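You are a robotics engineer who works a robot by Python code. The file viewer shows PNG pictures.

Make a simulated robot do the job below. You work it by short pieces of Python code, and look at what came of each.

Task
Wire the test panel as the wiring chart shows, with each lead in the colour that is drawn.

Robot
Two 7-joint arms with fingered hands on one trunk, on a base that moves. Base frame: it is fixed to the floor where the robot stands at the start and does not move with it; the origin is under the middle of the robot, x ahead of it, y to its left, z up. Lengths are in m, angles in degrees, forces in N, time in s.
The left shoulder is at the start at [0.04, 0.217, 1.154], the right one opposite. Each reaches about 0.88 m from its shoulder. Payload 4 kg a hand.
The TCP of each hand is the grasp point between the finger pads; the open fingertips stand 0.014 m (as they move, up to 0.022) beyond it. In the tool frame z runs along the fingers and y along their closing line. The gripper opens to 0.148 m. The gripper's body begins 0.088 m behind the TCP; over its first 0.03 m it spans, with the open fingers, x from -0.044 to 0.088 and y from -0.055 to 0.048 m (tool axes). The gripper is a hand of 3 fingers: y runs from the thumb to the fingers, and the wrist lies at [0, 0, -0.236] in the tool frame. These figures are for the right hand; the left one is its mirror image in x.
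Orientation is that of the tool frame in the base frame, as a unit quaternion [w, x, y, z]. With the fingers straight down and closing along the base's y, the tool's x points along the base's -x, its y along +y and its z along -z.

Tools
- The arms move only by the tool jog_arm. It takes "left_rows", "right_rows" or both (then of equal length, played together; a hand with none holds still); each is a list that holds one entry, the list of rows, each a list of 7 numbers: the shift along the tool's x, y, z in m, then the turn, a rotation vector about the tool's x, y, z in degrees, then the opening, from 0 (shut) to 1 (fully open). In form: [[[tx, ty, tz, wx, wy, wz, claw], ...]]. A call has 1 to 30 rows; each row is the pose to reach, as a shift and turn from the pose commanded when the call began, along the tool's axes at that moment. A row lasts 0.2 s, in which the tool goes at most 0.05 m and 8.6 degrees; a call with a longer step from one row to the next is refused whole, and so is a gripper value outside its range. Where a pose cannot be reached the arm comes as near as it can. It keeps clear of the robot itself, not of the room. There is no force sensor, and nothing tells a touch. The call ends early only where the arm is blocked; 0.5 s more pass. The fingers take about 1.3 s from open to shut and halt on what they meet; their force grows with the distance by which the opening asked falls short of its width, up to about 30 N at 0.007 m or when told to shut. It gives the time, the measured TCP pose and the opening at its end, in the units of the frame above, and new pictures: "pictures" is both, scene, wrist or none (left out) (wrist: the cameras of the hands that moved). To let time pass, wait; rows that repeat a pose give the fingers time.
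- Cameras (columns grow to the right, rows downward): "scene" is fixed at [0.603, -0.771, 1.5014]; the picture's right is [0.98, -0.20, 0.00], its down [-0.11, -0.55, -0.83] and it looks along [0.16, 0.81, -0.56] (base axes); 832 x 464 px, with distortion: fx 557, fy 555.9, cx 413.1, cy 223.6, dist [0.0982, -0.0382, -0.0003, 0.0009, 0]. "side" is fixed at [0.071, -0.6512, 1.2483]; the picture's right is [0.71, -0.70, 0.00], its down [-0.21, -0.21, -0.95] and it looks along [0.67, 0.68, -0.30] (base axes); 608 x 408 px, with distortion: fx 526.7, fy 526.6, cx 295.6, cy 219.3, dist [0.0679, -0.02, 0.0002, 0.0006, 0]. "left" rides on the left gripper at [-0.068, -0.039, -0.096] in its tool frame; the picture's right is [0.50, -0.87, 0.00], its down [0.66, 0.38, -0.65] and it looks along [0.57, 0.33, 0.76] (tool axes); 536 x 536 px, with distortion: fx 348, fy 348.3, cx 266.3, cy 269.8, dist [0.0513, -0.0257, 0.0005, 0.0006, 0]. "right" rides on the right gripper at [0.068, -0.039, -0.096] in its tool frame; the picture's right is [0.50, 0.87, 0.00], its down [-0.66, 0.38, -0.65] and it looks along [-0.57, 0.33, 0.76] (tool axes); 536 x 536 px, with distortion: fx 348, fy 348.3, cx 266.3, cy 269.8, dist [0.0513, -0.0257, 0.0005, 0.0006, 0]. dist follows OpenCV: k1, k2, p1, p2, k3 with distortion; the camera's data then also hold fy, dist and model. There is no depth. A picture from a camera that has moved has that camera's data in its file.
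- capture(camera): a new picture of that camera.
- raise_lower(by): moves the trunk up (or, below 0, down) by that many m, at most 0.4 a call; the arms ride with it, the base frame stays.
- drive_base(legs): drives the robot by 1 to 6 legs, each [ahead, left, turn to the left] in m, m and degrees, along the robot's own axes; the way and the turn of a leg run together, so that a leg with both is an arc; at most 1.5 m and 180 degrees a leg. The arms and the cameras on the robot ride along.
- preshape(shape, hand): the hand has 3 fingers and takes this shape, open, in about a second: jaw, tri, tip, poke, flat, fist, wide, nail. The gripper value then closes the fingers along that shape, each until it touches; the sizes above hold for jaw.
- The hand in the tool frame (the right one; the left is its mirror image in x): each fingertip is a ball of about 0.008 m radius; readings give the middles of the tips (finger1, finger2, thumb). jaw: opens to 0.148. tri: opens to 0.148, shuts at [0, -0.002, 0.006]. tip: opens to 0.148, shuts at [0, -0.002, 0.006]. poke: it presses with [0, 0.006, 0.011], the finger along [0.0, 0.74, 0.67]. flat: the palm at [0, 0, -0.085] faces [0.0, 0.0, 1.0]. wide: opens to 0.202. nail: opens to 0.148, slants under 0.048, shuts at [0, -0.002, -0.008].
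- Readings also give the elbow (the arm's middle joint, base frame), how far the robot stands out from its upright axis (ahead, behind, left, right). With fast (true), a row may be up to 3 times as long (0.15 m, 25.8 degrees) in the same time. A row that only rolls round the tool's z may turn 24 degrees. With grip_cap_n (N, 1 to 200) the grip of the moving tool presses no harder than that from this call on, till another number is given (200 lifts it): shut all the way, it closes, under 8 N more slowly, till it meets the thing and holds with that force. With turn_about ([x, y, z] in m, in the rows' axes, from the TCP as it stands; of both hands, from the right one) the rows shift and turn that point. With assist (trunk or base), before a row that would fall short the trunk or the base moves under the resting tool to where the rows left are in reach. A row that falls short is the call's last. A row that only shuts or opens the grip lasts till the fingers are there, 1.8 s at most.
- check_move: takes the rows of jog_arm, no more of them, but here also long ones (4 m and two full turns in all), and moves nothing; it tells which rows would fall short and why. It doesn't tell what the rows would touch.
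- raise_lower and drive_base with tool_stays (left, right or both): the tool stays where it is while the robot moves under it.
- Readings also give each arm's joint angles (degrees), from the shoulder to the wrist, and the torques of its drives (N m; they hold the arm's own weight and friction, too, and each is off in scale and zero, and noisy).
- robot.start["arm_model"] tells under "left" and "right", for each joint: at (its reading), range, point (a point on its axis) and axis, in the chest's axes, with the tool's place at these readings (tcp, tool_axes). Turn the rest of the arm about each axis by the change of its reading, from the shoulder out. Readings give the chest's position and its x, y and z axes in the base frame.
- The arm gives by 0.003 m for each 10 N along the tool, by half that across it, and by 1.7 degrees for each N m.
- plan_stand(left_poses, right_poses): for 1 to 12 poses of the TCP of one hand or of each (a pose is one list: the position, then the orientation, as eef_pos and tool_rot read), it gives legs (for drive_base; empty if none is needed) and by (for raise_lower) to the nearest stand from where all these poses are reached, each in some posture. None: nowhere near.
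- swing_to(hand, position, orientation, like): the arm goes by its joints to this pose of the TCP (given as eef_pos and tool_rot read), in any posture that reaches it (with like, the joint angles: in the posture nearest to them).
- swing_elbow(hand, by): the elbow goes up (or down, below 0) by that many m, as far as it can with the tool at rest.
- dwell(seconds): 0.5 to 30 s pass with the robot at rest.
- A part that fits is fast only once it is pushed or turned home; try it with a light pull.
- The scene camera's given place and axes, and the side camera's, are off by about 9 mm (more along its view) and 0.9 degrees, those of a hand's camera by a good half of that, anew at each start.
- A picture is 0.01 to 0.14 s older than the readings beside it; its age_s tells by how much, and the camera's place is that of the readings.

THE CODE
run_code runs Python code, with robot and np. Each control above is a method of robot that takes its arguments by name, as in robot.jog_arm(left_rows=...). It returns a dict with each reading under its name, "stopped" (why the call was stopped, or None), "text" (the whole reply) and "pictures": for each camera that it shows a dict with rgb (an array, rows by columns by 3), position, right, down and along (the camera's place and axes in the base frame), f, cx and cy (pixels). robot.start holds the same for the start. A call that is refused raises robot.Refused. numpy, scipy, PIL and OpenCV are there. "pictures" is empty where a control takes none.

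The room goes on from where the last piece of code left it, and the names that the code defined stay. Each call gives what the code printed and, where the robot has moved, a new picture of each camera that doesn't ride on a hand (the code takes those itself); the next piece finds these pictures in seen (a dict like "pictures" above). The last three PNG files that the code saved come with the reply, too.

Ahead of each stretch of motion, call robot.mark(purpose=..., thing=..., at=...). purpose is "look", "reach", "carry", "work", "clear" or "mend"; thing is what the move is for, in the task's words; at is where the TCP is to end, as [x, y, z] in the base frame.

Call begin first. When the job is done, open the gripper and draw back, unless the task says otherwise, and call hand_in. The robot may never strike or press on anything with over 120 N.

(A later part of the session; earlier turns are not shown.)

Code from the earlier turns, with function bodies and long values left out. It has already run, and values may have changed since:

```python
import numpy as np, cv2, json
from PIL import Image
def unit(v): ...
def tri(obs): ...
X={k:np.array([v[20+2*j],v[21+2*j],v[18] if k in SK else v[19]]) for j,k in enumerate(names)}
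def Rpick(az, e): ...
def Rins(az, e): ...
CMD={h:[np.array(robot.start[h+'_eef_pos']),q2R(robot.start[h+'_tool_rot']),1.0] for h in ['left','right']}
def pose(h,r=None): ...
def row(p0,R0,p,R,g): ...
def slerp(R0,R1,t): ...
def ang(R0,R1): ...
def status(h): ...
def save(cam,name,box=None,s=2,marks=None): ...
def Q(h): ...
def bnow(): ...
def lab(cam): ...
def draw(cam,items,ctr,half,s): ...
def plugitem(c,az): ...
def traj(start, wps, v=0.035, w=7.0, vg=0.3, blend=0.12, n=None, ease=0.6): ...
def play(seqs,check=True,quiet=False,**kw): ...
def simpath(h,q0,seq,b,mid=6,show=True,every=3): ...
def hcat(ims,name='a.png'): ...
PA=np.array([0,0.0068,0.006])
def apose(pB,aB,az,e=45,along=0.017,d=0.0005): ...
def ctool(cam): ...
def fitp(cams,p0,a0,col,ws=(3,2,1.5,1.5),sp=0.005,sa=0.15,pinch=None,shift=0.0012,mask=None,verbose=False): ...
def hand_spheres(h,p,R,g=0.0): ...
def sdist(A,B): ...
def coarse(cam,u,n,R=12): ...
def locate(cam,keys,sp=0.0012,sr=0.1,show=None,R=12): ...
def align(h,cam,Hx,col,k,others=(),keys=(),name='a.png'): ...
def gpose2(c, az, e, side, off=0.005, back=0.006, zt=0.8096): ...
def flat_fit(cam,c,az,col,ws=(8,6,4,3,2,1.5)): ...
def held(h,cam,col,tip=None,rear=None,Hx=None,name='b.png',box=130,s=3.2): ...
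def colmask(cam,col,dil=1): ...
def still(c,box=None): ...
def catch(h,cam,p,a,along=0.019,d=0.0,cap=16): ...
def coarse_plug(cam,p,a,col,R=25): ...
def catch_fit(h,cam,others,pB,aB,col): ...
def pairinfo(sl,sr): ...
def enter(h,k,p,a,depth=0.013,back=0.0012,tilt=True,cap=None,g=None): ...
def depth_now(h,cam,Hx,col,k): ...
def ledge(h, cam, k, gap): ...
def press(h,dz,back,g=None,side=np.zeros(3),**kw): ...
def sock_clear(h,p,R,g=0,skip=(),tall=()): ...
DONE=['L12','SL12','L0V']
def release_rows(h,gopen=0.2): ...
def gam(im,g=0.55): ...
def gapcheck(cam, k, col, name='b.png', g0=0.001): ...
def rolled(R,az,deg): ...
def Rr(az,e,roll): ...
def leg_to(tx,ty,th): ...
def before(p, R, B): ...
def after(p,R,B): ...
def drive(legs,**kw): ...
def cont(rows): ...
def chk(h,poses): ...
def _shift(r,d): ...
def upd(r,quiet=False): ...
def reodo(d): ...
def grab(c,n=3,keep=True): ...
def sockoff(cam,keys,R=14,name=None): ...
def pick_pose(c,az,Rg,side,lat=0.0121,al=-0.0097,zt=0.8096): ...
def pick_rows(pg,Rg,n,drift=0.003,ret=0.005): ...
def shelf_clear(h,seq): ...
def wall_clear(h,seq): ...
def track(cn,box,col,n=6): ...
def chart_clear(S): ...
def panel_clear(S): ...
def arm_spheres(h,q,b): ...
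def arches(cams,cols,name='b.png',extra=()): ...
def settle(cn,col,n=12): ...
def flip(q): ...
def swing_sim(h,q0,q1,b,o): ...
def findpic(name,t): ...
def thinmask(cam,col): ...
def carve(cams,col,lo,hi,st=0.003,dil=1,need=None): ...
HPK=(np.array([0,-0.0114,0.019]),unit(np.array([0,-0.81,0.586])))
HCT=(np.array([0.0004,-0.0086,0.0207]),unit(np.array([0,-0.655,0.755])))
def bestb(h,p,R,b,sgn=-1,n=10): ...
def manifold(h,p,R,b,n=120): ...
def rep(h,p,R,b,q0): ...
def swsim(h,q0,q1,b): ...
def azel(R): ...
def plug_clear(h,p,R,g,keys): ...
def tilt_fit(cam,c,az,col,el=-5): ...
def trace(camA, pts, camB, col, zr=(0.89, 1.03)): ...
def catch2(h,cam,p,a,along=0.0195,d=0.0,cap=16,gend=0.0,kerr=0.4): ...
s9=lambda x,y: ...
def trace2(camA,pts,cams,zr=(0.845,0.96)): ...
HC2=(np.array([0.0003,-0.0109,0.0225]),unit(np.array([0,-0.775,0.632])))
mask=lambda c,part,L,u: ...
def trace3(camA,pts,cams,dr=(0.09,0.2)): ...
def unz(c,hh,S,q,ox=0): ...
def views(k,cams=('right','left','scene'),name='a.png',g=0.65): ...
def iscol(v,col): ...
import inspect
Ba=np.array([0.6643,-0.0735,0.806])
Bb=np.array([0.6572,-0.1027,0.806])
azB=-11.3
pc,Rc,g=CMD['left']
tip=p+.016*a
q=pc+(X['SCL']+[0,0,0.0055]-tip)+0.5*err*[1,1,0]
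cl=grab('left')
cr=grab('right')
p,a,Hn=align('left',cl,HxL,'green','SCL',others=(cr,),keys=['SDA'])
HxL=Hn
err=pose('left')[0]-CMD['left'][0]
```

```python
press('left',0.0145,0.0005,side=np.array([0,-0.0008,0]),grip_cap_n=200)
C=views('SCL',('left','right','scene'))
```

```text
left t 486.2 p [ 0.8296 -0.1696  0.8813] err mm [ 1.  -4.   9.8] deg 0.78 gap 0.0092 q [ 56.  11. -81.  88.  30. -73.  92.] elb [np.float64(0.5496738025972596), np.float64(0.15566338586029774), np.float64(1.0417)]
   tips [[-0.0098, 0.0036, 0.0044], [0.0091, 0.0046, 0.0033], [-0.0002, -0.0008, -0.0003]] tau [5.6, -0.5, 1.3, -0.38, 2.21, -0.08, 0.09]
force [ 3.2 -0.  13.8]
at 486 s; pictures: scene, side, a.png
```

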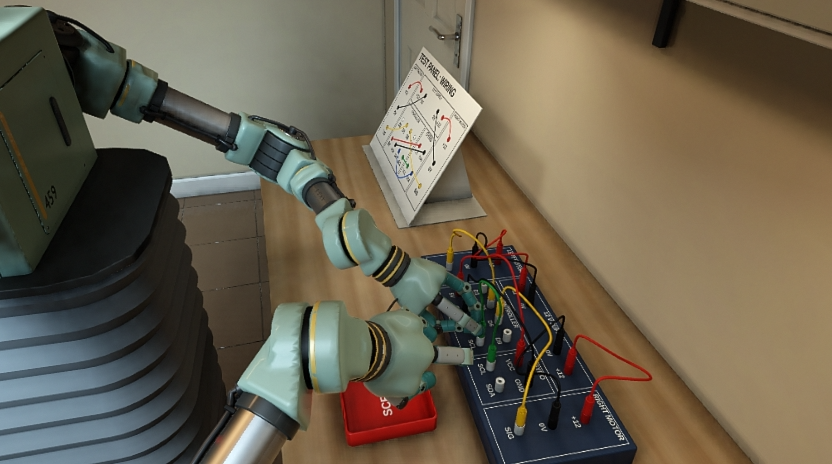

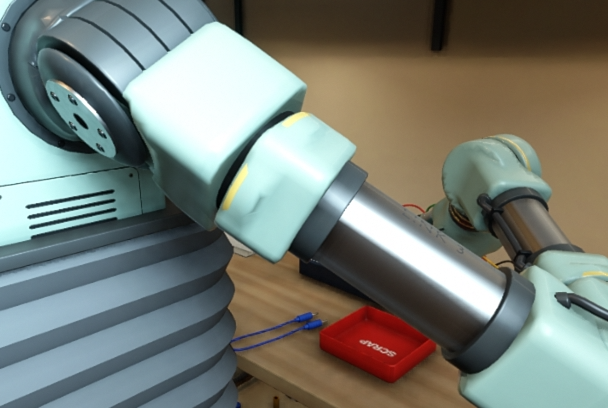

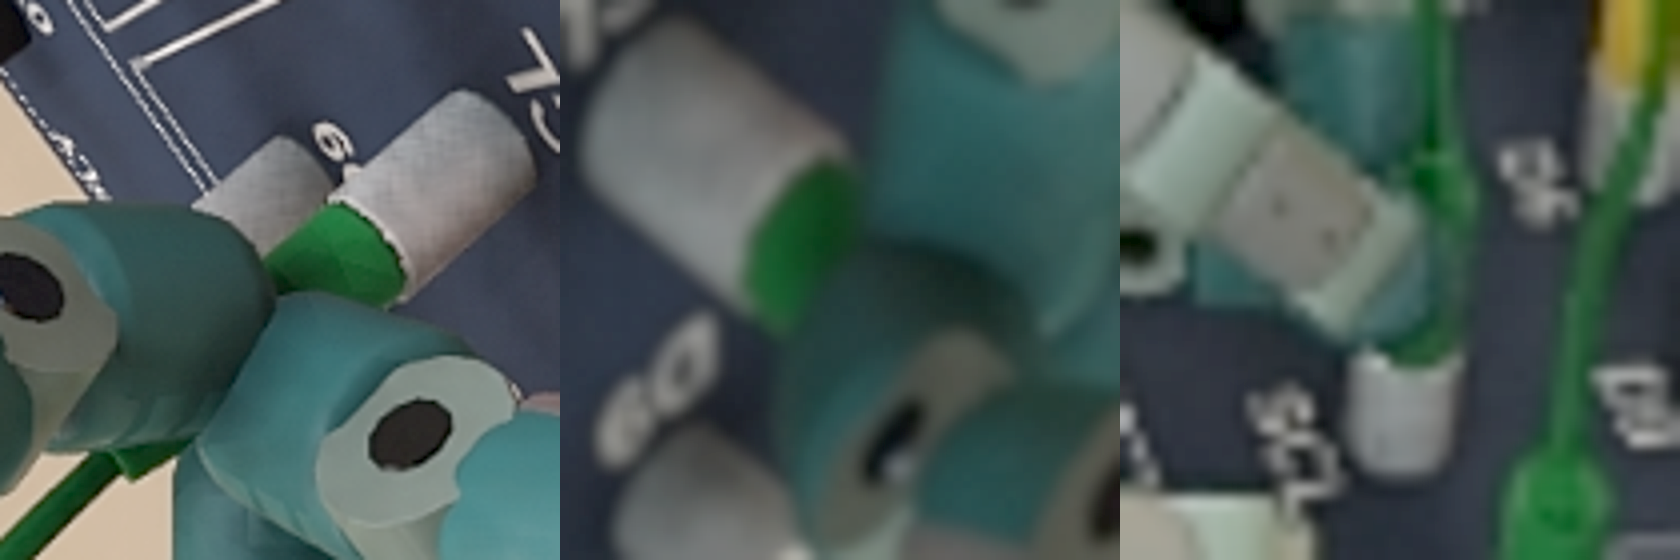

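```python
DONE.append('SCL')
b=bnow()
pc,Rc,g=CMD['left']; pm=pose('left')[0]; bk=-unit(Rc[:,2]*[1,1,0])
pm2=pm+np.array([0,0.002,0])
rel=[(0.5*(pc+pm2),Rc,0.05),(pm2+[0,0,.002],Rc,0.11),(pm2+[0,0,.006]+bk*.004,Rc,0.15),(pm2+[0,0,.011]+bk*.014,Rc,0.16)]
Rg=Rpick(azB,47); pg,n=pick_pose(Ba,azB,Rg,+1); ph=pg+[0,0,0.016]
print(ang(Rr(azB,47,-180),Rg), np.degrees(np.arcsin(-Rc[2,2])))
wps=[(pm+[0,0,.026]+bk*.055,Rr(-19,40,-12),0.16),(np.array([0.73,-0.115,0.915]),Rr(-16,43,-70),0.16),(np.array([0.685,-0.085,0.895]),Rr(-13,46,-130),0.16),(ph+[0.002,0,0.015],Rr(azB,47,-174),0.16),(ph,Rg,0.16)]
sl=rel+traj(rel[-1],wps,w=8.2,ease=0.35)
print(len(sl))
print(simpath('left',Q('left'),sl,b))
print([sock_clear('left',*x,skip=('SCL',),tall=DONE)[0][0][0] for x in sl[:14]])
def tray_clear(h,seq):
    o=[]
    for x in seq:
        S=hand_spheres(h,*x); d=np.c_[np.maximum(np.maximum(0.61-S[:,0],S[:,0]-0.75),0),np.maximum(np.maximum(-0.295-S[:,1],S[:,1]+0.145),0),np.maximum(S[:,2]-0.832,0)]
        o.append(round(float((np.linalg.norm(d,axis=1)-S[:,3]).min()),3))
    return o
print('tray',min(tray_clear('left',sl)),'bench',[round(float((lambda S:(S[:,2]-S[:,3]).min())(hand_spheres('left',*x))-0.8),3) for x in sl[-8:]])
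print('other hand',min(round(float(sdist(hand_spheres('left',*x),hand_spheres('right',*CMD['right']))),3) for x in sl))
```

```text
6.342996875060507e-15 37.68100818795441
30
0 [ 56.  11. -81.  87.  30. -72.  91.] e 0.0 tcp [ 0.83 -0.17  0.88] wr [ 0.65 -0.1   1.02] el [0.55 0.15 1.04]
3 [ 55.  12. -79.  92.  32. -77.  92.] e 0.0 tcp [ 0.82 -0.16  0.89] wr [ 0.64 -0.1   1.04] el [0.55 0.16 1.04]
6 [ 50.  14. -72. 104.  37. -92. 105.] e 0.0 tcp [ 0.77 -0.15  0.91] wr [ 0.6  -0.09  1.06] el [0.53 0.17 1.01]
9 [ 42.  13. -64. 108.  37. -99. 120.] e 0.0 tcp [ 0.76 -0.14  0.91] wr [ 0.59 -0.08  1.07] el [0.5  0.17 0.98]
12 [  34.   10.  -54.  113.   37. -106.  136.] e 0.0 tcp [ 0.74 -0.12  0.91] wr [ 0.57 -0.07  1.07] el [0.46 0.15 0.95]
15 [  24.    4.  -43.  117.   33. -111.  149.] e 0.0 tcp [ 0.72 -0.11  0.91] wr [ 0.56 -0.06  1.07] el [0.42 0.12 0.92]
18 [  15.   -4.  -33.  120.   27. -111.  159.] e 0.0 tcp [ 0.7 -0.1  0.9] wr [ 0.54 -0.06  1.07] el [0.36 0.07 0.9 ]
21 [   7.  -13.  -23.  123.   20. -109.  167.] e 0.0 tcp [ 0.69 -0.09  0.89] wr [ 0.53 -0.05  1.06] el [0.31 0.02 0.89]
24 [ -1. -21. -15. 123.  14. -98. 170.] e 0.0071 tcp [ 0.67 -0.08  0.87] wr [ 0.51 -0.04  1.04] el [ 0.27 -0.03  0.9 ]
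27 [ -8. -21.  -7. 123.  18. -82. 170.] e 0.0428 tcp [ 0.66 -0.07  0.86] wr [ 0.49 -0.    0.99] el [ 0.23 -0.02  0.9 ]
29 [-11. -21.  -4. 121.  21. -73. 170.] e 0.0583 tcp [ 0.66 -0.07  0.84] wr [0.48 0.01 0.96] el [ 0.21 -0.02  0.9 ]
(-1, array([-11.2953, -21.    ,  -3.525 , 120.584 ,  21.2821, -73.2796, 170.    ]))
[0.0167, 0.0219, 0.0245, 0.0289, 0.0389, 0.0497, 0.0535, 0.0561, 0.0598, 0.0648, 0.0707, 0.0776, 0.0834, 0.0861]
tray 0.029 bench [0.061, 0.054, 0.049, 0.043, 0.038, 0.034, 0.027, 0.017]
other hand 0.06
at 486 s; pictures: none, as the robot has not moved
```

```python
wps=[(pm+[0,0,.026]+bk*.055,Rr(-19,40,12),0.16),(np.array([0.73,-0.115,0.91]),Rr(-16,43,70),0.16),(np.array([0.685,-0.085,0.885]),Rr(-13,46,130),0.16),(ph+[0.002,0,0.012],Rr(azB,47,174),0.16),(ph,Rg,0.16)]
sl=rel+traj(rel[-1],wps,w=8.2,ease=0.35)
print(len(sl))
print(simpath('left',Q('left'),sl,b))
print([sock_clear('left',*x,skip=('SCL',),tall=DONE)[0][0][0] for x in sl[:14]])
print('tray',min(tray_clear('left',sl)),'bench',[round(float((lambda S:(S[:,2]-S[:,3]).min())(hand_spheres('left',*x))-0.8),3) for x in sl[-18:]])
print('other hand',min(round(float(sdist(hand_spheres('left',*x),hand_spheres('right',*CMD['right']))),3) for x in sl))
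print(chk('left',sl[2::3]+[sl[-1]])['text'][:600])
```

```text
30
0 [ 56.  11. -81.  87.  30. -72.  91.] e 0.0 tcp [ 0.83 -0.17  0.88] wr [ 0.65 -0.1   1.02] el [0.55 0.15 1.04]
3 [ 55.  12. -79.  92.  32. -77.  92.] e 0.0 tcp [ 0.82 -0.16  0.89] wr [ 0.64 -0.1   1.04] el [0.55 0.16 1.04]
6 [ 58.  15. -83. 102.  39. -87.  85.] e 0.0 tcp [ 0.78 -0.15  0.91] wr [ 0.61 -0.09  1.06] el [0.55 0.18 1.05]
9 [ 62.  17. -89. 107.  42. -90.  72.] e 0.0 tcp [ 0.76 -0.14  0.91] wr [ 0.59 -0.08  1.06] el [0.56 0.19 1.08]
12 [ 67.  19. -96. 111.  45. -93.  58.] e 0.0 tcp [ 0.74 -0.12  0.91] wr [ 0.58 -0.07  1.07] el [0.57 0.2  1.1 ]
15 [  72.   20. -103.  116.   48.  -95.   42.] e 0.0 tcp [ 0.72 -0.11  0.91] wr [ 0.56 -0.06  1.07] el [0.58 0.21 1.12]
18 [  76.   19. -110.  119.   48.  -95.   25.] e 0.0 tcp [ 0.7 -0.1  0.9] wr [ 0.54 -0.06  1.06] el [0.58 0.21 1.14]
21 [  78.   18. -117.  122.   49.  -97.    9.] e 0.0 tcp [ 0.69 -0.09  0.89] wr [ 0.53 -0.05  1.05] el [0.59 0.2  1.16]
24 [  80.   17. -122.  122.   47.  -97.   -7.] e 0.0 tcp [ 0.67 -0.08  0.87] wr [ 0.52 -0.04  1.04] el [0.59 0.2  1.16]
27 [  80.   16. -127.  122.   46.  -97.  -21.] e 0.0 tcp [ 0.66 -0.07  0.85] wr [ 0.51 -0.04  1.02] el [0.59 0.19 1.16]
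29 [  79.   15. -129.  121.   44.  -97.  -30.] e 0.0 tcp [ 0.66 -0.07  0.84] wr [ 0.5  -0.04  1.01] el [0.59 0.19 1.15]
(np.float64(18.324425565802926), array([  78.5914,   14.978 , -128.6756,  121.1405,   43.7883,  -96.7117,  -29.9286]))
[0.0167, 0.0219, 0.0245, 0.0289, 0.0356, 0.0446, 0.0532, 0.0575, 0.0603, 0.0638, 0.068, 0.0727, 0.078, 0.0838]
tray 0.029 bench [0.088, 0.089, 0.087, 0.082, 0.077, 0.073, 0.069, 0.065, 0.061, 0.058, 0.053, 0.048, 0.043, 0.038, 0.034, 0.03, 0.025, 0.017]
other hand 0.064
every row is in reach
left fingertips at the last pose, as now bent (base frame): [[0.661, -0.062, 0.832], [0.657, -0.081, 0.831], [0.66, -0.072, 0.837]]
at 486 s; pictures: scene, side
```

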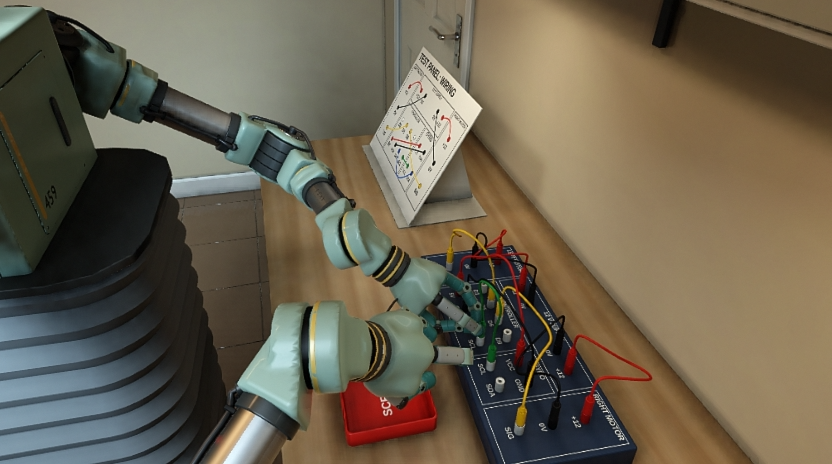

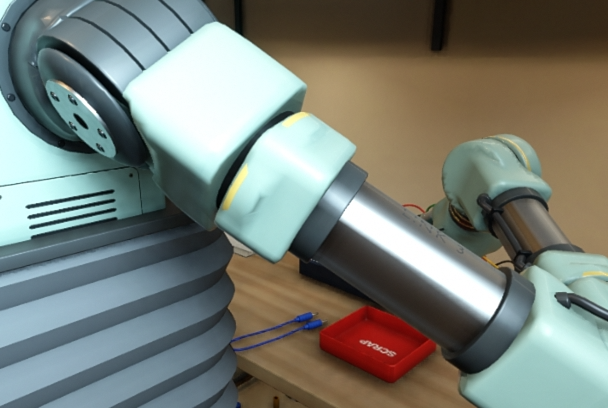

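```python
robot.mark(purpose='clear',thing='green plug in controller SCL socket',at=[float(v) for v in sl[6][0]])
play({'left':sl[:7]},check=False,quiet=True)
robot.mark(purpose='reach',thing='blue lead, first plug',at=[float(v) for v in ph])
play({'left':sl[7:]},check=True)
cl=grab('left')
c2,az2=flat_fit(cl,Ba,azB,'blue'); c3,az3=flat_fit(cl,Bb,azB,'blue'); offc=ctool(cl)[0]-CMD['left'][0]
print(c2,az2,c3,az3,offc)
hcat([save(cl,None,s=1.2),draw(cl,[plugitem(c2,az2),plugitem(c3,az3)],c2,110,2.9)],'a.png')
```

```text
left t 493.4 p [ 0.6585 -0.0693  0.8378] err mm [-0.4 -2.   1.1] deg 0.24 gap 0.0237 q [  77.   16. -126.  122.   45. -100.  -31.] elb [np.float64(0.5886738025972597), np.float64(0.19306338586029773), np.float64(1.1405)]
   tips [[-0.0167, 0.0104, 0.0063], [0.018, 0.0094, 0.0054], [-0.0002, -0.0193, 0.006]] tau [9.49, 0.2, 5.72, 1.82, -0.91, -0.37, 0.06]
[ 0.6644 -0.0735  0.806 ] -12.259527763767924 [ 0.6574 -0.1031  0.806 ] -11.347786537131974 [ 0.0001 -0.0003  0.0018]
at 493 s; pictures: scene, side, a.png
```

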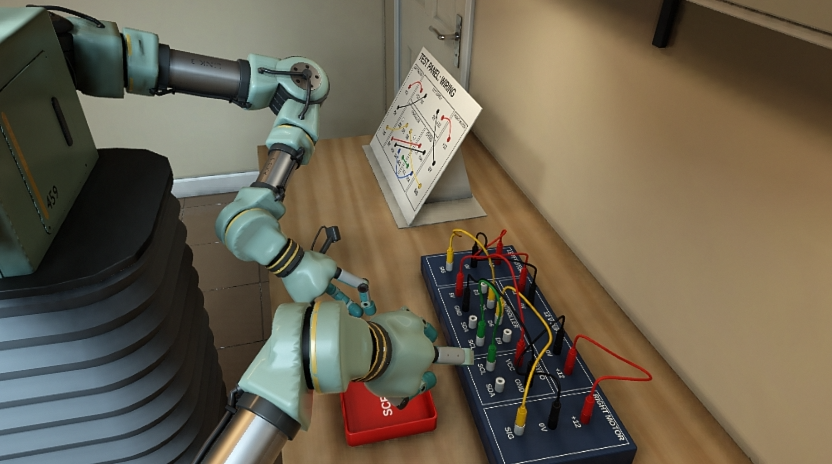

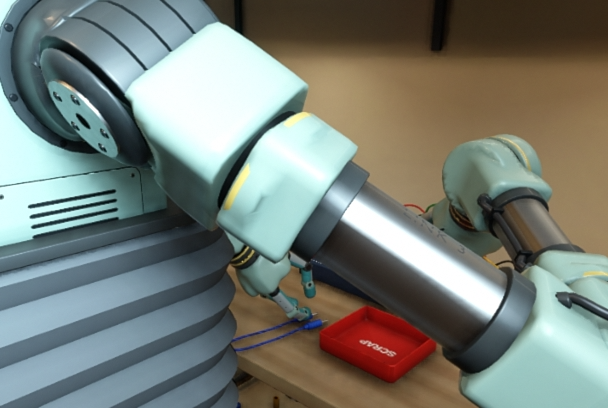

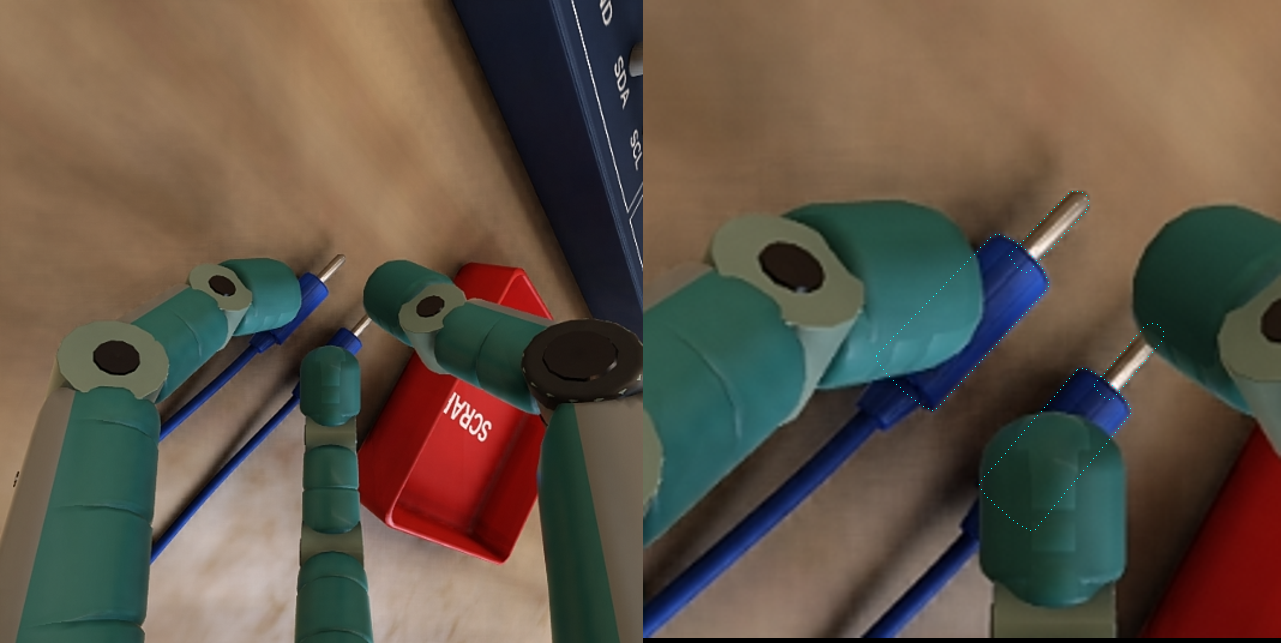

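```python
pg,n=pick_pose(c2-offc*[1,1,0],az2,Rg,+1,lat=0.0146)
rows=pick_rows(pg,Rg,n,drift=0.0008,ret=0.0028)
print(pg,[r_[0].round(4).tolist() for r_ in rows])
robot.mark(purpose='reach',thing='blue lead, first plug',at=[float(v) for v in rows[-1][0]])
play({'left':rows},check=False,grip_cap_n=16)
cl=grab('left')
HxL=held('left',cl,'blue',Hx=HPK,name='b.png')
Image.fromarray(save(cl,None,s=1.4)).save('a.png')
```

```text
[ 0.6584 -0.0693  0.8207] [[0.6584, -0.0693, 0.8287], [0.6584, -0.0691, 0.8247], [0.6585, -0.0687, 0.8217], [0.6586, -0.0685, 0.8197], [0.6584, -0.0693, 0.8182], [0.6582, -0.0701, 0.8167], [0.658, -0.0709, 0.8152], [0.658, -0.0712, 0.8139], [0.658, -0.0712, 0.8139]]
left t 495.2 p [ 0.6574 -0.0738  0.8145] err mm [-0.6 -2.6  0.6] deg 0.34 gap 0.016 q [  74.   15. -127.  119.   42.  -98.  -31.] elb [np.float64(0.5860738025972596), np.float64(0.18306338586029772), np.float64(1.1259)]
   tips [[-0.0091, 0.002, 0.0032], [0.01, 0.0013, 0.0021], [-0.0007, -0.0072, 0.0009]] tau [9.14, -0.55, 5.21, 1.47, -0.75, -0.21, 0.06]
world [ 0.6797 -0.0778  0.8086] [ 0.985 -0.169  0.041] | in hand [ -0.3 -11.6  21.4] [-0.031 -0.759  0.651] theta 49 pinch above shoulder 22.3 axis beyond tips 5.6
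at 495 s; pictures: scene, side, b.png, a.png
```

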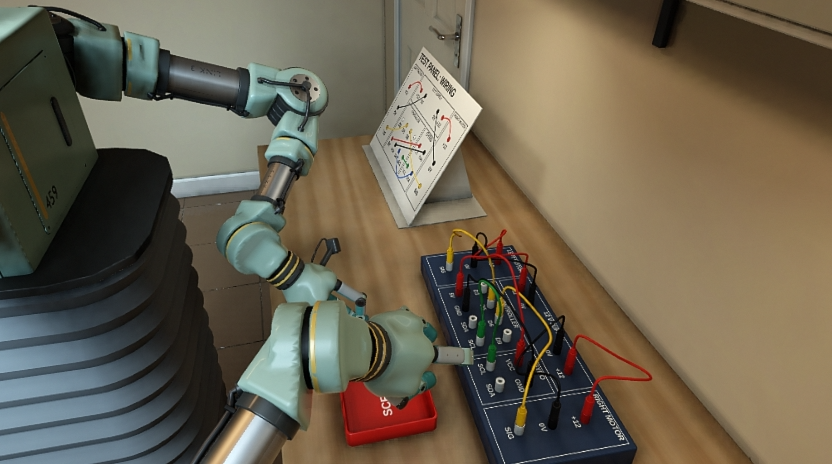

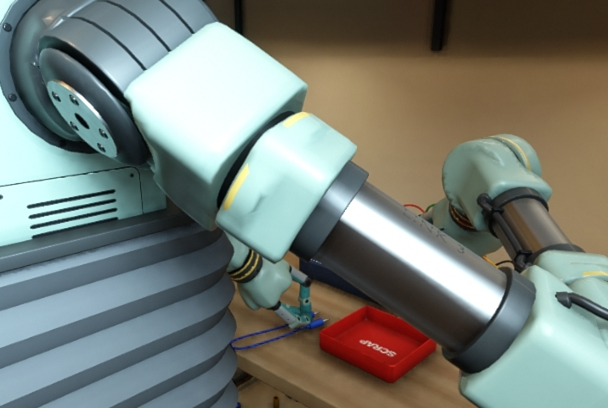

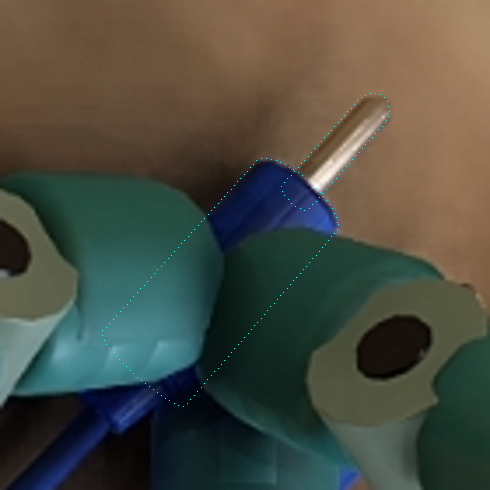

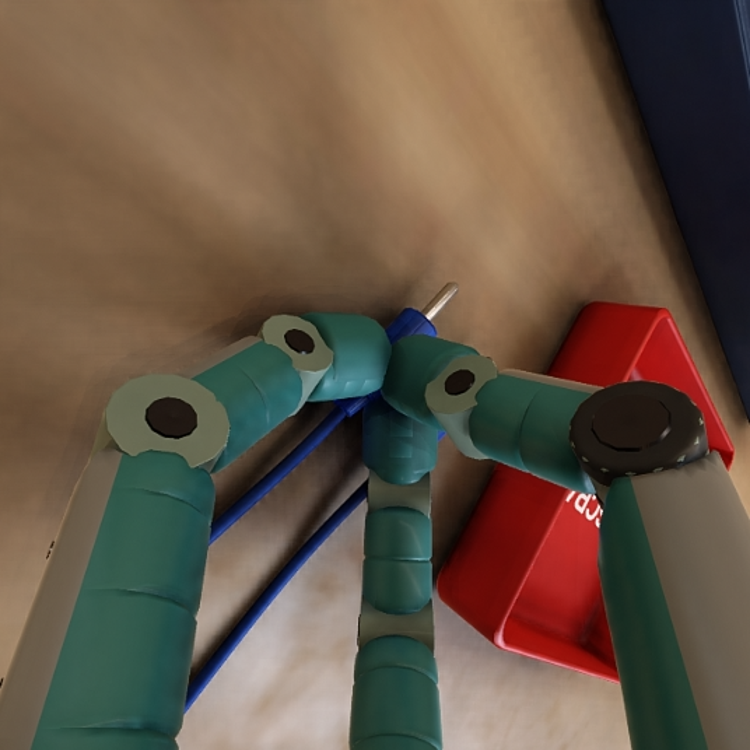

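```python
b=bnow()
p0,R0,g=CMD['left']
lift=[(p0+[0,0,.006],R0,0),(p0+[0,0,.018],R0,0)]
pH=np.array([0.755,-0.088,1.22]); RH=Rins(-32,48)
wps=[(p0+[0.0,0.008,0.09],Rr(-14,47,160),0),(np.array([0.675,-0.05,1.02]),Rr(-20,47,100),0),(np.array([0.705,-0.055,1.14]),Rr(-27,48,40),0),(pH,RH,0)]
sl=lift+traj(lift[-1],wps,w=8.0,ease=0.5)
N=len(sl); print(N)
pRw=np.array([0.692,-0.208,1.015]); RRw=Rins(34,41); s0=tuple(CMD['right'])
sr=[s0]*(N-10)+traj(s0,[(pRw,RRw,0.28)],n=10)
print(simpath('left',Q('left'),sl,b)); print(simpath('right',Q('right'),sr,b,show=False))
print([round(float(sdist(hand_spheres('left',*a_),hand_spheres('right',*b_))),3) for a_,b_ in zip(sl,sr)][::2], shelf_clear('left',sl))
```

```text
27
0 [  74.   16. -126.  119.   42.  -97.  -33.] e 0.0001 tcp [ 0.66 -0.07  0.82] wr [ 0.5  -0.04  0.99] el [0.58 0.19 1.13]
3 [  75.   20. -118.  125.   47. -102.  -30.] e 0.0 tcp [ 0.66 -0.07  0.86] wr [ 0.5  -0.03  1.04] el [0.58 0.22 1.13]
6 [  75.   25. -108.  132.   55. -106.  -19.] e 0.0 tcp [ 0.66 -0.06  0.92] wr [ 0.51 -0.02  1.09] el [0.57 0.24 1.14]
9 [  76.   29.  -98.  135.   63. -108.   -4.] e 0.0 tcp [ 0.67 -0.06  0.96] wr [ 0.51 -0.01  1.14] el [0.57 0.26 1.15]
12 [  78.   31.  -89.  137.   71. -108.   15.] e 0.0 tcp [ 0.67 -0.05  1.01] wr [0.52 0.   1.19] el [0.57 0.28 1.17]
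15 [  83.   32.  -82.  135.   82. -107.   34.] e 0.0 tcp [ 0.69 -0.05  1.07] wr [0.54 0.01 1.24] el [0.57 0.28 1.21]
18 [  89.   33.  -77.  131.   91. -104.   52.] e 0.0 tcp [ 0.7  -0.05  1.12] wr [0.56 0.01 1.29] el [0.57 0.29 1.24]
21 [  94.   32.  -74.  123.   97. -101.   66.] e 0.0 tcp [ 0.72 -0.07  1.16] wr [0.58 0.01 1.34] el [0.57 0.28 1.27]
24 [ 98.  29. -73. 115. 101. -98.  76.] e 0.0 tcp [ 0.74 -0.08  1.2 ] wr [0.61 0.   1.38] el [0.57 0.26 1.3 ]
26 [100.  27. -73. 110. 102. -97.  81.] e 0.0 tcp [ 0.76 -0.09  1.22] wr [ 0.62 -0.    1.4 ] el [0.58 0.26 1.31]
(np.float64(7.184132056419969), array([ 99.6038,  27.4028, -72.7454, 110.2758, 102.4863, -97.0476,  81.3778]))
(np.float64(7.334247876974331), array([ 41.9576,  40.132 , -44.5269, 136.6658,  69.5011, -98.6527,  66.5263]))
[0.202, 0.195, 0.191, 0.185, 0.174, 0.172, 0.182, 0.197, 0.203, 0.195, 0.183, 0.174, 0.175, 0.168] 0.155
at 495 s; pictures: none, as the robot has not moved
```

```python
pH=np.array([0.768,-0.09,1.22])
wps=[(p0+[0.012,0.006,0.09],Rr(-14,47,160),0),(np.array([0.698,-0.055,1.02]),Rr(-20,47,100),0),(np.array([0.728,-0.06,1.14]),Rr(-27,48,40),0),(pH,RH,0)]
sl=lift+traj(lift[-1],wps,w=8.0,ease=0.5); N=len(sl)
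pRw=np.array([0.712,-0.205,1.015]); sr=[s0]*(N-10)+traj(s0,[(pRw,RRw,0.28)],n=10)
print(N,simpath('left',Q('left'),sl,b,show=False)[0],simpath('right',Q('right'),sr,b,show=False)[0])
robot.mark(purpose='carry',thing='blue lead',at=[float(v) for v in pH])
kw={h+'_rows':[cont([row(CMD[h][0],CMD[h][1],*x) for x in s])] for h,s in (('left',sl),('right',sr))}
t=robot.check_move(**kw); print(t['text'][:300])
assert 'every row is in reach' in t['text']
r=upd(robot.jog_arm(**kw)); CMD['left']=list(sl[-1]); CMD['right']=list(sr[-1]); status('left'); status('right')
```

```text
27 11.827383704989614 11.48365981295251
every row is in reach
left fingertips at the last pose, as now bent (base frame): [[0.766, -0.104, 1.219], [0.775, -0.086, 1.219], [0.764, -0.091, 1.215]]
right fingertips at the last pose, as now bent (base frame): [[0.71, -0.179, 1.021], [0.737, -0.22, 1.022], [0.7, -0.216, 0.989]]
left t 501.2 p [ 0.7667 -0.0925  1.2203] err mm [-1.3 -2.5  0.3] deg 0.34 gap 0.0162 q [104.  27. -78. 108. 102. -91.  80.] elb [np.float64(0.5745738025972597), np.float64(0.2603633858602977), np.float64(1.3263)]
   tips [[-0.0091, 0.002, 0.0032], [0.0094, 0.0006, 0.0036], [-0.0007, -0.0072, 0.0009]] tau [11.65, -0.96, 8.78, -1.51, -0.59, 0.03, 0.08]
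right t 501.2 p [ 0.7135 -0.2055  1.0149] err mm [ 1.5 -0.5 -0.1] deg 0.21 gap 0.0422 q [ 42.  38. -42. 134.  70. -99.  64.] elb [np.float64(0.47067380259725966), np.float64(-0.5230366141397023), np.float64(1.0311)]
   tips [[0.0247, 0.014, 0.0066], [-0.0244, 0.014, 0.0066], [0.0, -0.0289, 0.0057]] tau [13.83, 2.95, 6.41, 0.8, -0.24, 0.01, 0.15]
at 501 s; pictures: scene, side
```

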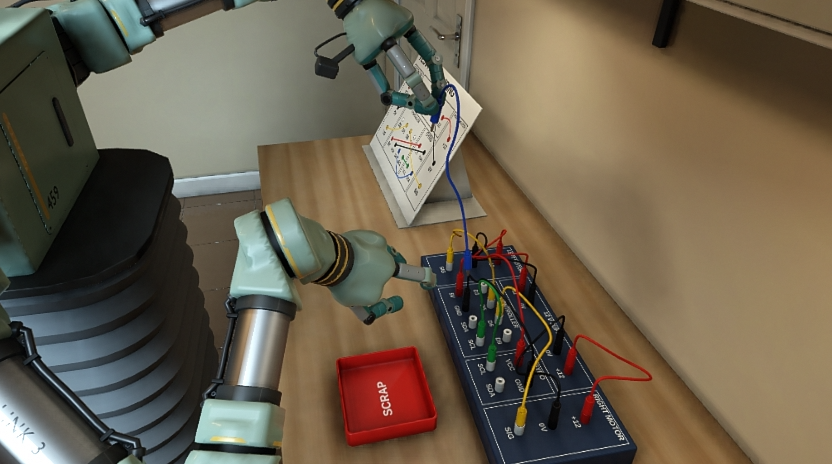

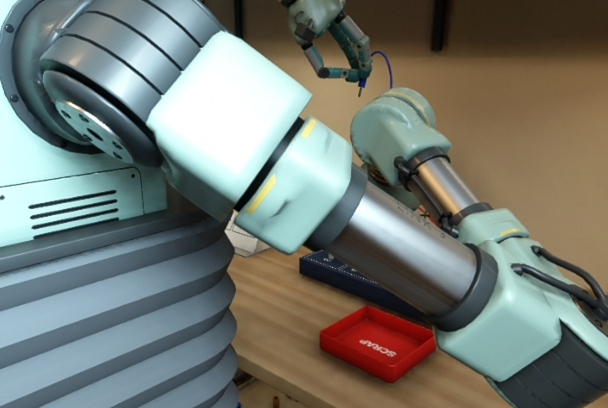

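```python
cs=grab('scene'); cd=grab('side'); cl=grab('left'); cr=grab('right')
HxL=held('left',cl,'blue',Hx=HxL,name='b.png')
hcat([save(cs,None,box=(360,60,560,330),s=2.6),gam(save(cr,None,s=1.3),0.7)],'a.png')
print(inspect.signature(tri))
```

```text
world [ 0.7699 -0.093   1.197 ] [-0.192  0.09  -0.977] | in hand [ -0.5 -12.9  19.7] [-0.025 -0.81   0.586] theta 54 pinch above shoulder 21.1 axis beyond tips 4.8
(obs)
at 503 s; pictures: b.png, a.png
```

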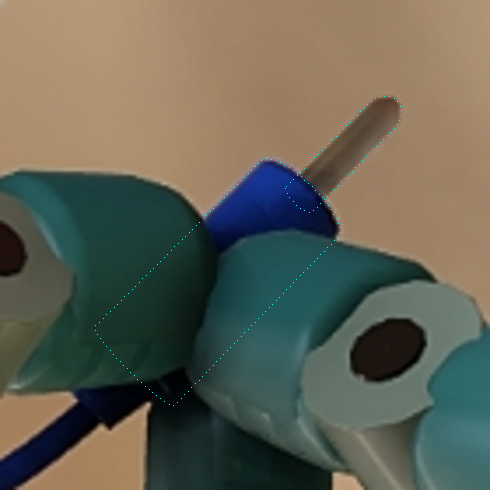

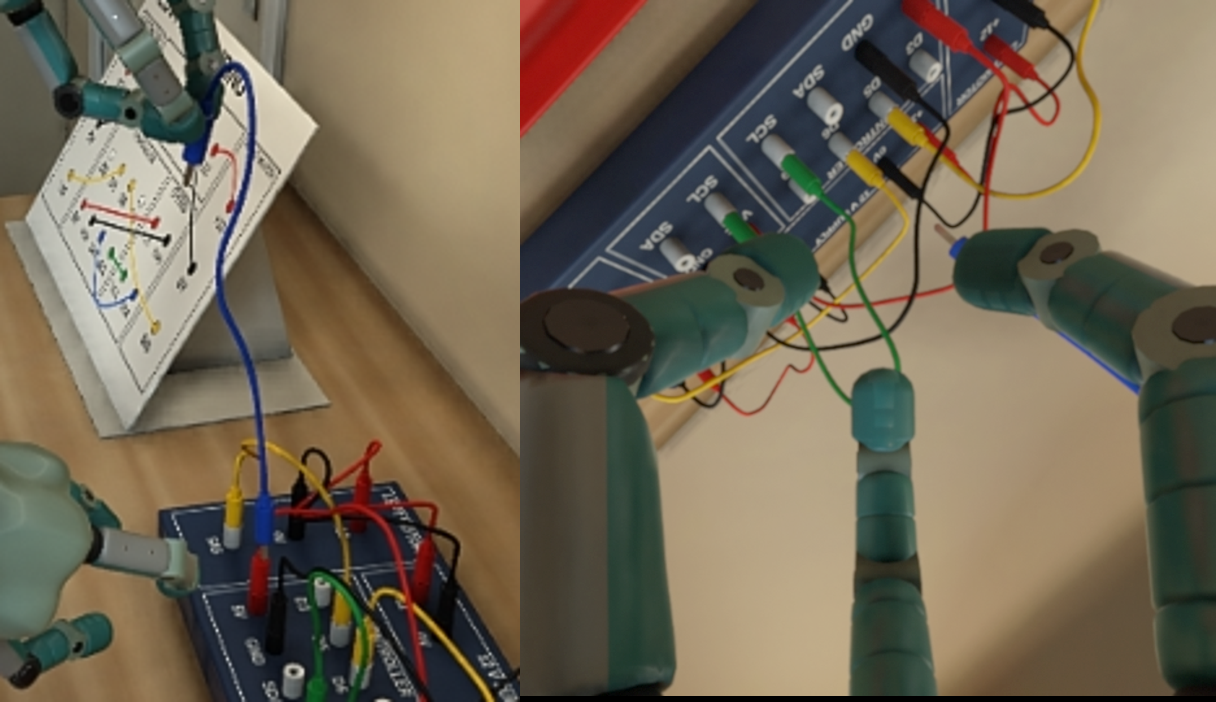

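```python
def bl(cam,box):
    x0,y0,x1,y1=box; m=iscol(lab(cam),'blue')[y0:y1,x0:x1]&(lab(cam)[y0:y1,x0:x1,2]<-28); m=cv2.erode(m.astype(np.uint8),np.ones((3,3),np.uint8)); ys,xs=np.nonzero(m); return np.array([xs.mean()+x0,ys.mean()+y0])
print(bl(cs,(445,235,485,280)))
for i in range(4):
    c_=grab('scene',n=1,keep=False); print(bl(c_,(445,235,485,280)))
cs=grab('scene'); cr=grab('right'); cl=grab('left')
hcat([save(cs,None,box=(440,235,490,285),s=11),gam(save(cr,None,box=(300,150,400,250),s=5.5),0.7),save(cl,None,s=1.03)],'a.png')
```

```text
[461.04   259.5733]
[461.04   259.5733]
[461.04   259.5733]
[461.04   259.5733]
[461.04   259.5733]
at 503 s; pictures: a.png
```

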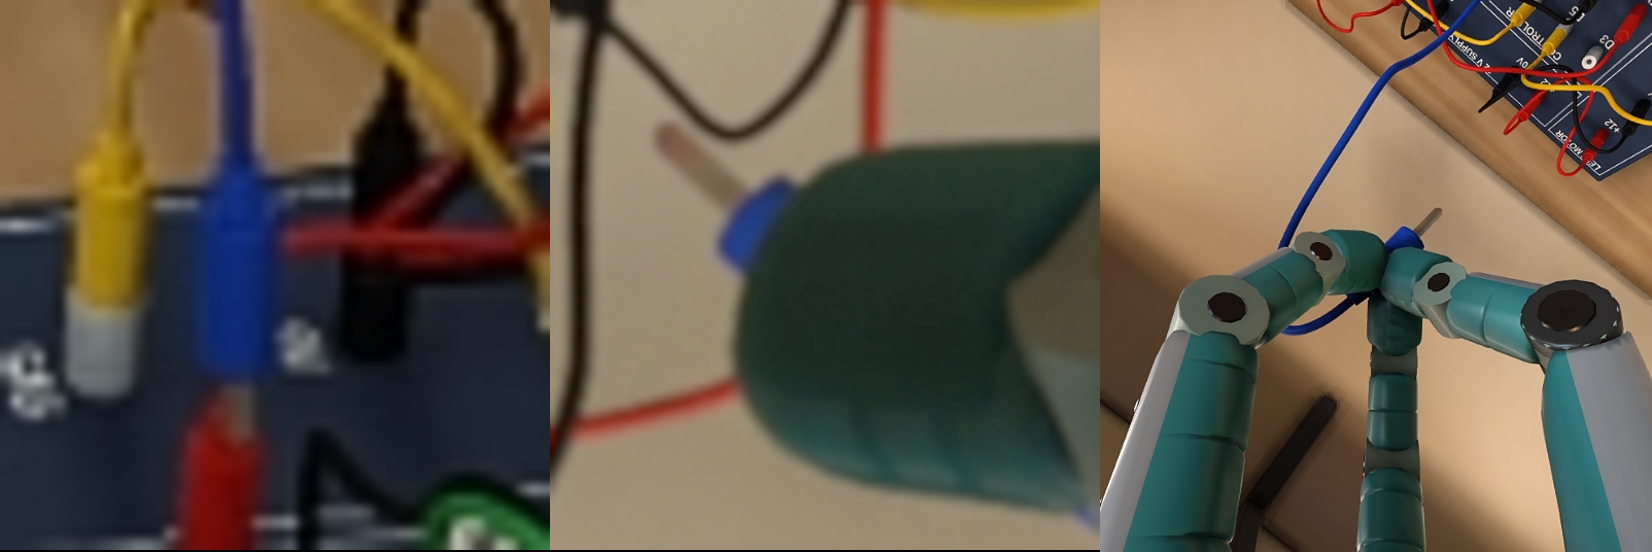

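```python
locate(cs,['GSDA','SDA','D9']); locate(cr,['SDA','D3'])
tip=tri([(cs,np.array([440+241/11-.5,235+445/11-.5])),(cr,np.array([300+(660-550)/5.5-.5,150+127/5.5-.5]))]); print(tip)
aB=np.array([0.02,0,-1.]); aB=unit(aB); pB=tip-0.016*aB
pB,aB,of=fitp([cr,cs],pB,aB,'blue',ws=(3,2,1.5,1.5),sp=0.004,sa=0.1,shift=0.0006,verbose=True); print(pB,aB)
hcat([draw(cr,[('plug',pB,aB)],pB,50,5),draw(cs,[('plug',pB+of[1],aB)],pB,25,10)],'a.png')
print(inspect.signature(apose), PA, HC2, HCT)
for e in (35,37,40):
    q=apose(pB,aB,33,e,along=0.019); print(e,q[0],np.degrees(np.arcsin(-q[1][2,2])))
```

```text
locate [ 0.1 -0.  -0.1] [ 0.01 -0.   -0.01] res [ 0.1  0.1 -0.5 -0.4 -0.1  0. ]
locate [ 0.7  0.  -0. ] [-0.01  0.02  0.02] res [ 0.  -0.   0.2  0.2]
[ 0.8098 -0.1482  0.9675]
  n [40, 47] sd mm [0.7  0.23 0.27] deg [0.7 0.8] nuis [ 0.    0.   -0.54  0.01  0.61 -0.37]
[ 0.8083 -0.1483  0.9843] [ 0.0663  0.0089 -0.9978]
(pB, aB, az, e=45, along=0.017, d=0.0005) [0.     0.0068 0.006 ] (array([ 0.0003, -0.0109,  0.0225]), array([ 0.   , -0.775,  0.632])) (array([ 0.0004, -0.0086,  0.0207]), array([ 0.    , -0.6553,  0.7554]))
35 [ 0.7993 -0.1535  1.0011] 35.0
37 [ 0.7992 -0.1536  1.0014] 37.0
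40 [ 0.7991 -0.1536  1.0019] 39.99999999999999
at 503 s; pictures: a.png
```

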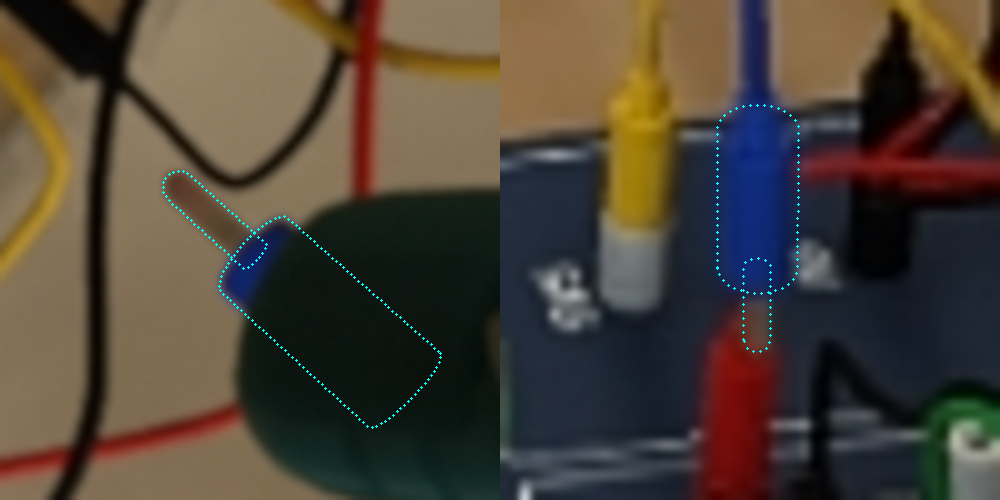

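```python
def gm(cam):
    v=lab(cam); L,a_,b_=v[...,0],v[...,1],v[...,2]; C_=np.hypot(a_,b_); hh=np.degrees(np.arctan2(b_,a_)); return (C_>20)&(hh>120)&(hh<152)
def carve2(cams,lo,hi,st=0.002,mf=gm):
    G=np.stack(np.meshgrid(*[np.arange(a,b,st) for a,b in zip(lo,hi)],indexing='ij'),-1).reshape(-1,3); v=np.zeros(len(G),int)
    for c in cams:
        m=cv2.dilate(mf(c).astype(np.uint8),np.ones((3,3),np.uint8))>0; H,W=m.shape; uv=np.round(c.proj(G)).astype(int)
        ok=(uv[:,0]>=0)&(uv[:,0]<W)&(uv[:,1]>=0)&(uv[:,1]<H); hit=np.zeros(len(G),bool); hit[ok]=m[uv[ok,1],uv[ok,0]]; v+=hit
    return G[v>=len(cams)]
G=carve2([cs,cr],(0.79,-0.27,0.90),(0.92,-0.11,1.05))
for z in np.arange(0.90,1.04,0.012):
    g=G[abs(G[:,2]-z)<0.003]
    if len(g):
        from scipy.cluster.hierarchy import fclusterdata
        lb=fclusterdata(g,0.005,criterion='distance') if len(g)>1 else np.array([1])
        print(round(z,3),[g[lb==k].mean(0)[:2].round(3).tolist() for k in set(lb)])
hcat([save(cs,None,box=(440,260,540,400),s=5),gam(save(cr,None,box=(130,60,350,340),s=2.5),0.7)],'a.png')
```

```text
0.9 [[0.841, -0.172], [0.871, -0.167]]
0.912 [[0.839, -0.172], [0.868, -0.172]]
0.924 [[0.837, -0.174], [0.863, -0.182]]
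0.936 [[0.84, -0.232], [0.834, -0.184], [0.859, -0.19]]
0.948 [[0.819, -0.23], [0.839, -0.234], [0.83, -0.192], [0.854, -0.194]]
0.96 [[0.827, -0.196], [0.85, -0.198], [0.817, -0.233], [0.839, -0.238]]
0.972 [[0.823, -0.2], [0.846, -0.2], [0.815, -0.235], [0.838, -0.241]]
0.984 [[0.82, -0.202], [0.838, -0.202], [0.812, -0.238], [0.837, -0.243]]
0.996 [[0.826, -0.206], [0.811, -0.239], [0.832, -0.243]]
1.008 [[0.82, -0.211]]
at 503 s; pictures: a.png
```

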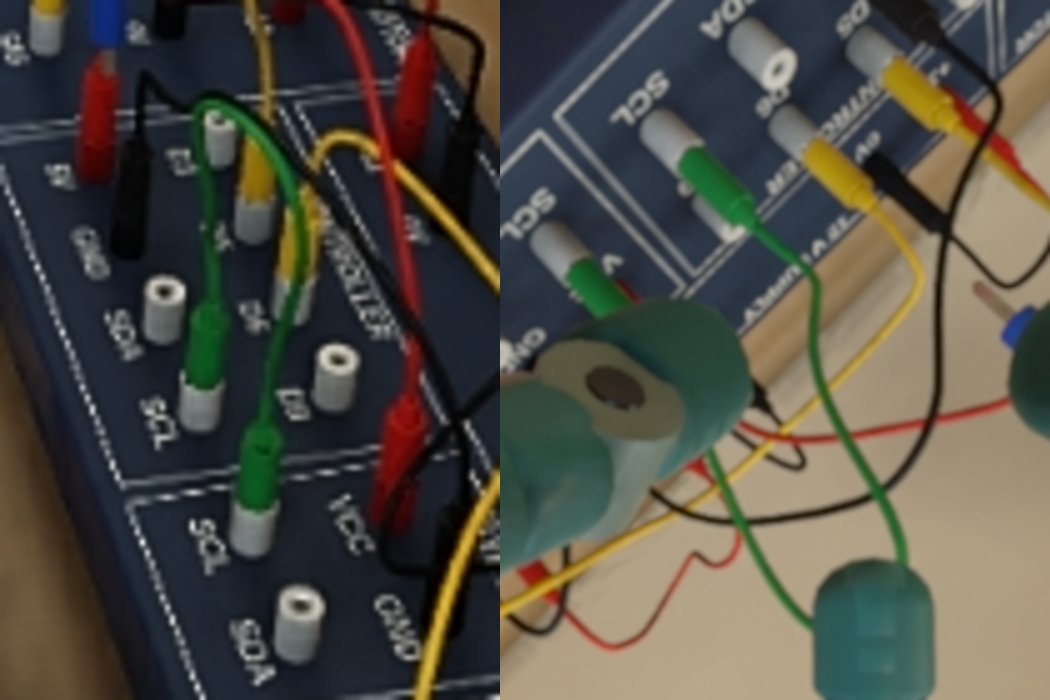

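```python
GRN=np.array([[0.839,-0.172,0.90],[0.837,-0.174,0.924],[0.834,-0.184,0.936],[0.83,-0.192,0.948],[0.827,-0.196,0.96],[0.823,-0.2,0.972],[0.82,-0.202,0.984],[0.82,-0.206,0.996],[0.82,-0.211,1.008],[0.822,-0.222,1.014],[0.827,-0.235,1.008],[0.832,-0.243,0.996],[0.837,-0.243,0.984],[0.838,-0.241,0.972],[0.839,-0.238,0.96],[0.839,-0.234,0.948],[0.84,-0.232,0.936],[0.841,-0.226,0.915],[0.8417,-0.2236,0.90]])
GRS=np.c_[GRN,np.full(len(GRN),0.002)]
q=apose(pB,aB,30,38,along=0.019); pC,RC=q[0],q[1]; fw=unit(RC[:,2]*[1,1,0])
pS=pC-0.012*fw
sr=traj(tuple(CMD['right']),[(pS-0.035*fw+[0,0,.006],slerp(CMD['right'][1],RC,0.7),0.28),(pS,RC,0.28)],v=0.022)
print(len(sr),[round(float(sdist(hand_spheres('right',*x),GRS)),3) for x in sr+[(pC,RC,0.2),(pC,RC,0)]])
print(min(round(float(sdist(hand_spheres('right',*x),hand_spheres('left',*CMD['left']))),3) for x in sr),simpath('right',Q('right'),sr,bnow(),show=False))
robot.mark(purpose='reach',thing='blue lead, second plug',at=[float(v) for v in pC])
play({'right':sr})
cs=grab('scene'); cr=grab('right')
locate(cs,['GSDA','D9']); locate(cr,['SDA','D3'])
p,a=catch_fit('right',cr,[cs],pB,aB,'blue')
Image.fromarray(gam(save(cr,None,s=1.3),0.7)).save('a.png')
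```

```text
5 [0.062, 0.045, 0.03, 0.02, 0.019, 0.022, 0.026]
0.126 (np.float64(13.13289901583795), array([ 44.4146,  26.3776, -45.2128, 116.955 ,  58.0211, -92.4943,  57.6864]))
right t 504.9 p [ 0.7882 -0.1604  1.0004] err mm [-0.4 -1.3 -1.2] deg 0.08 gap 0.0422 q [ 44.  27. -45. 118.  58. -93.  58.] elb [np.float64(0.49897380259725965), np.float64(-0.4663366141397023), np.float64(1.0122)]
   tips [[0.0254, 0.0154, 0.0058], [-0.0244, 0.014, 0.0066], [0.0, -0.0289, 0.0057]] tau [15.32, 0.85, 7.04, 1.48, -0.48, 0.31, 0.03]
locate [ 0.1 -0.   0. ] [ 0.  0. -0.] res [ 0.  -0.  -0.1 -0. ]
locate [0.3 1.  0.8] [-0.02  0.01 -0.02] res [ 0.1  0.2 -0.2 -0.3]
  n [164, 20] sd mm [0.6  0.05 0.17] deg [0.9 0.1] nuis [ 0.    0.   -0.44 -0.23  0.55 -0.28]
plug [ 0.806  -0.1457  0.9833] [ 0.019  0.02  -1.   ] in hand [ 4.4  1.2 29.2]
at 505 s; pictures: scene, side, b.png, a.png
```

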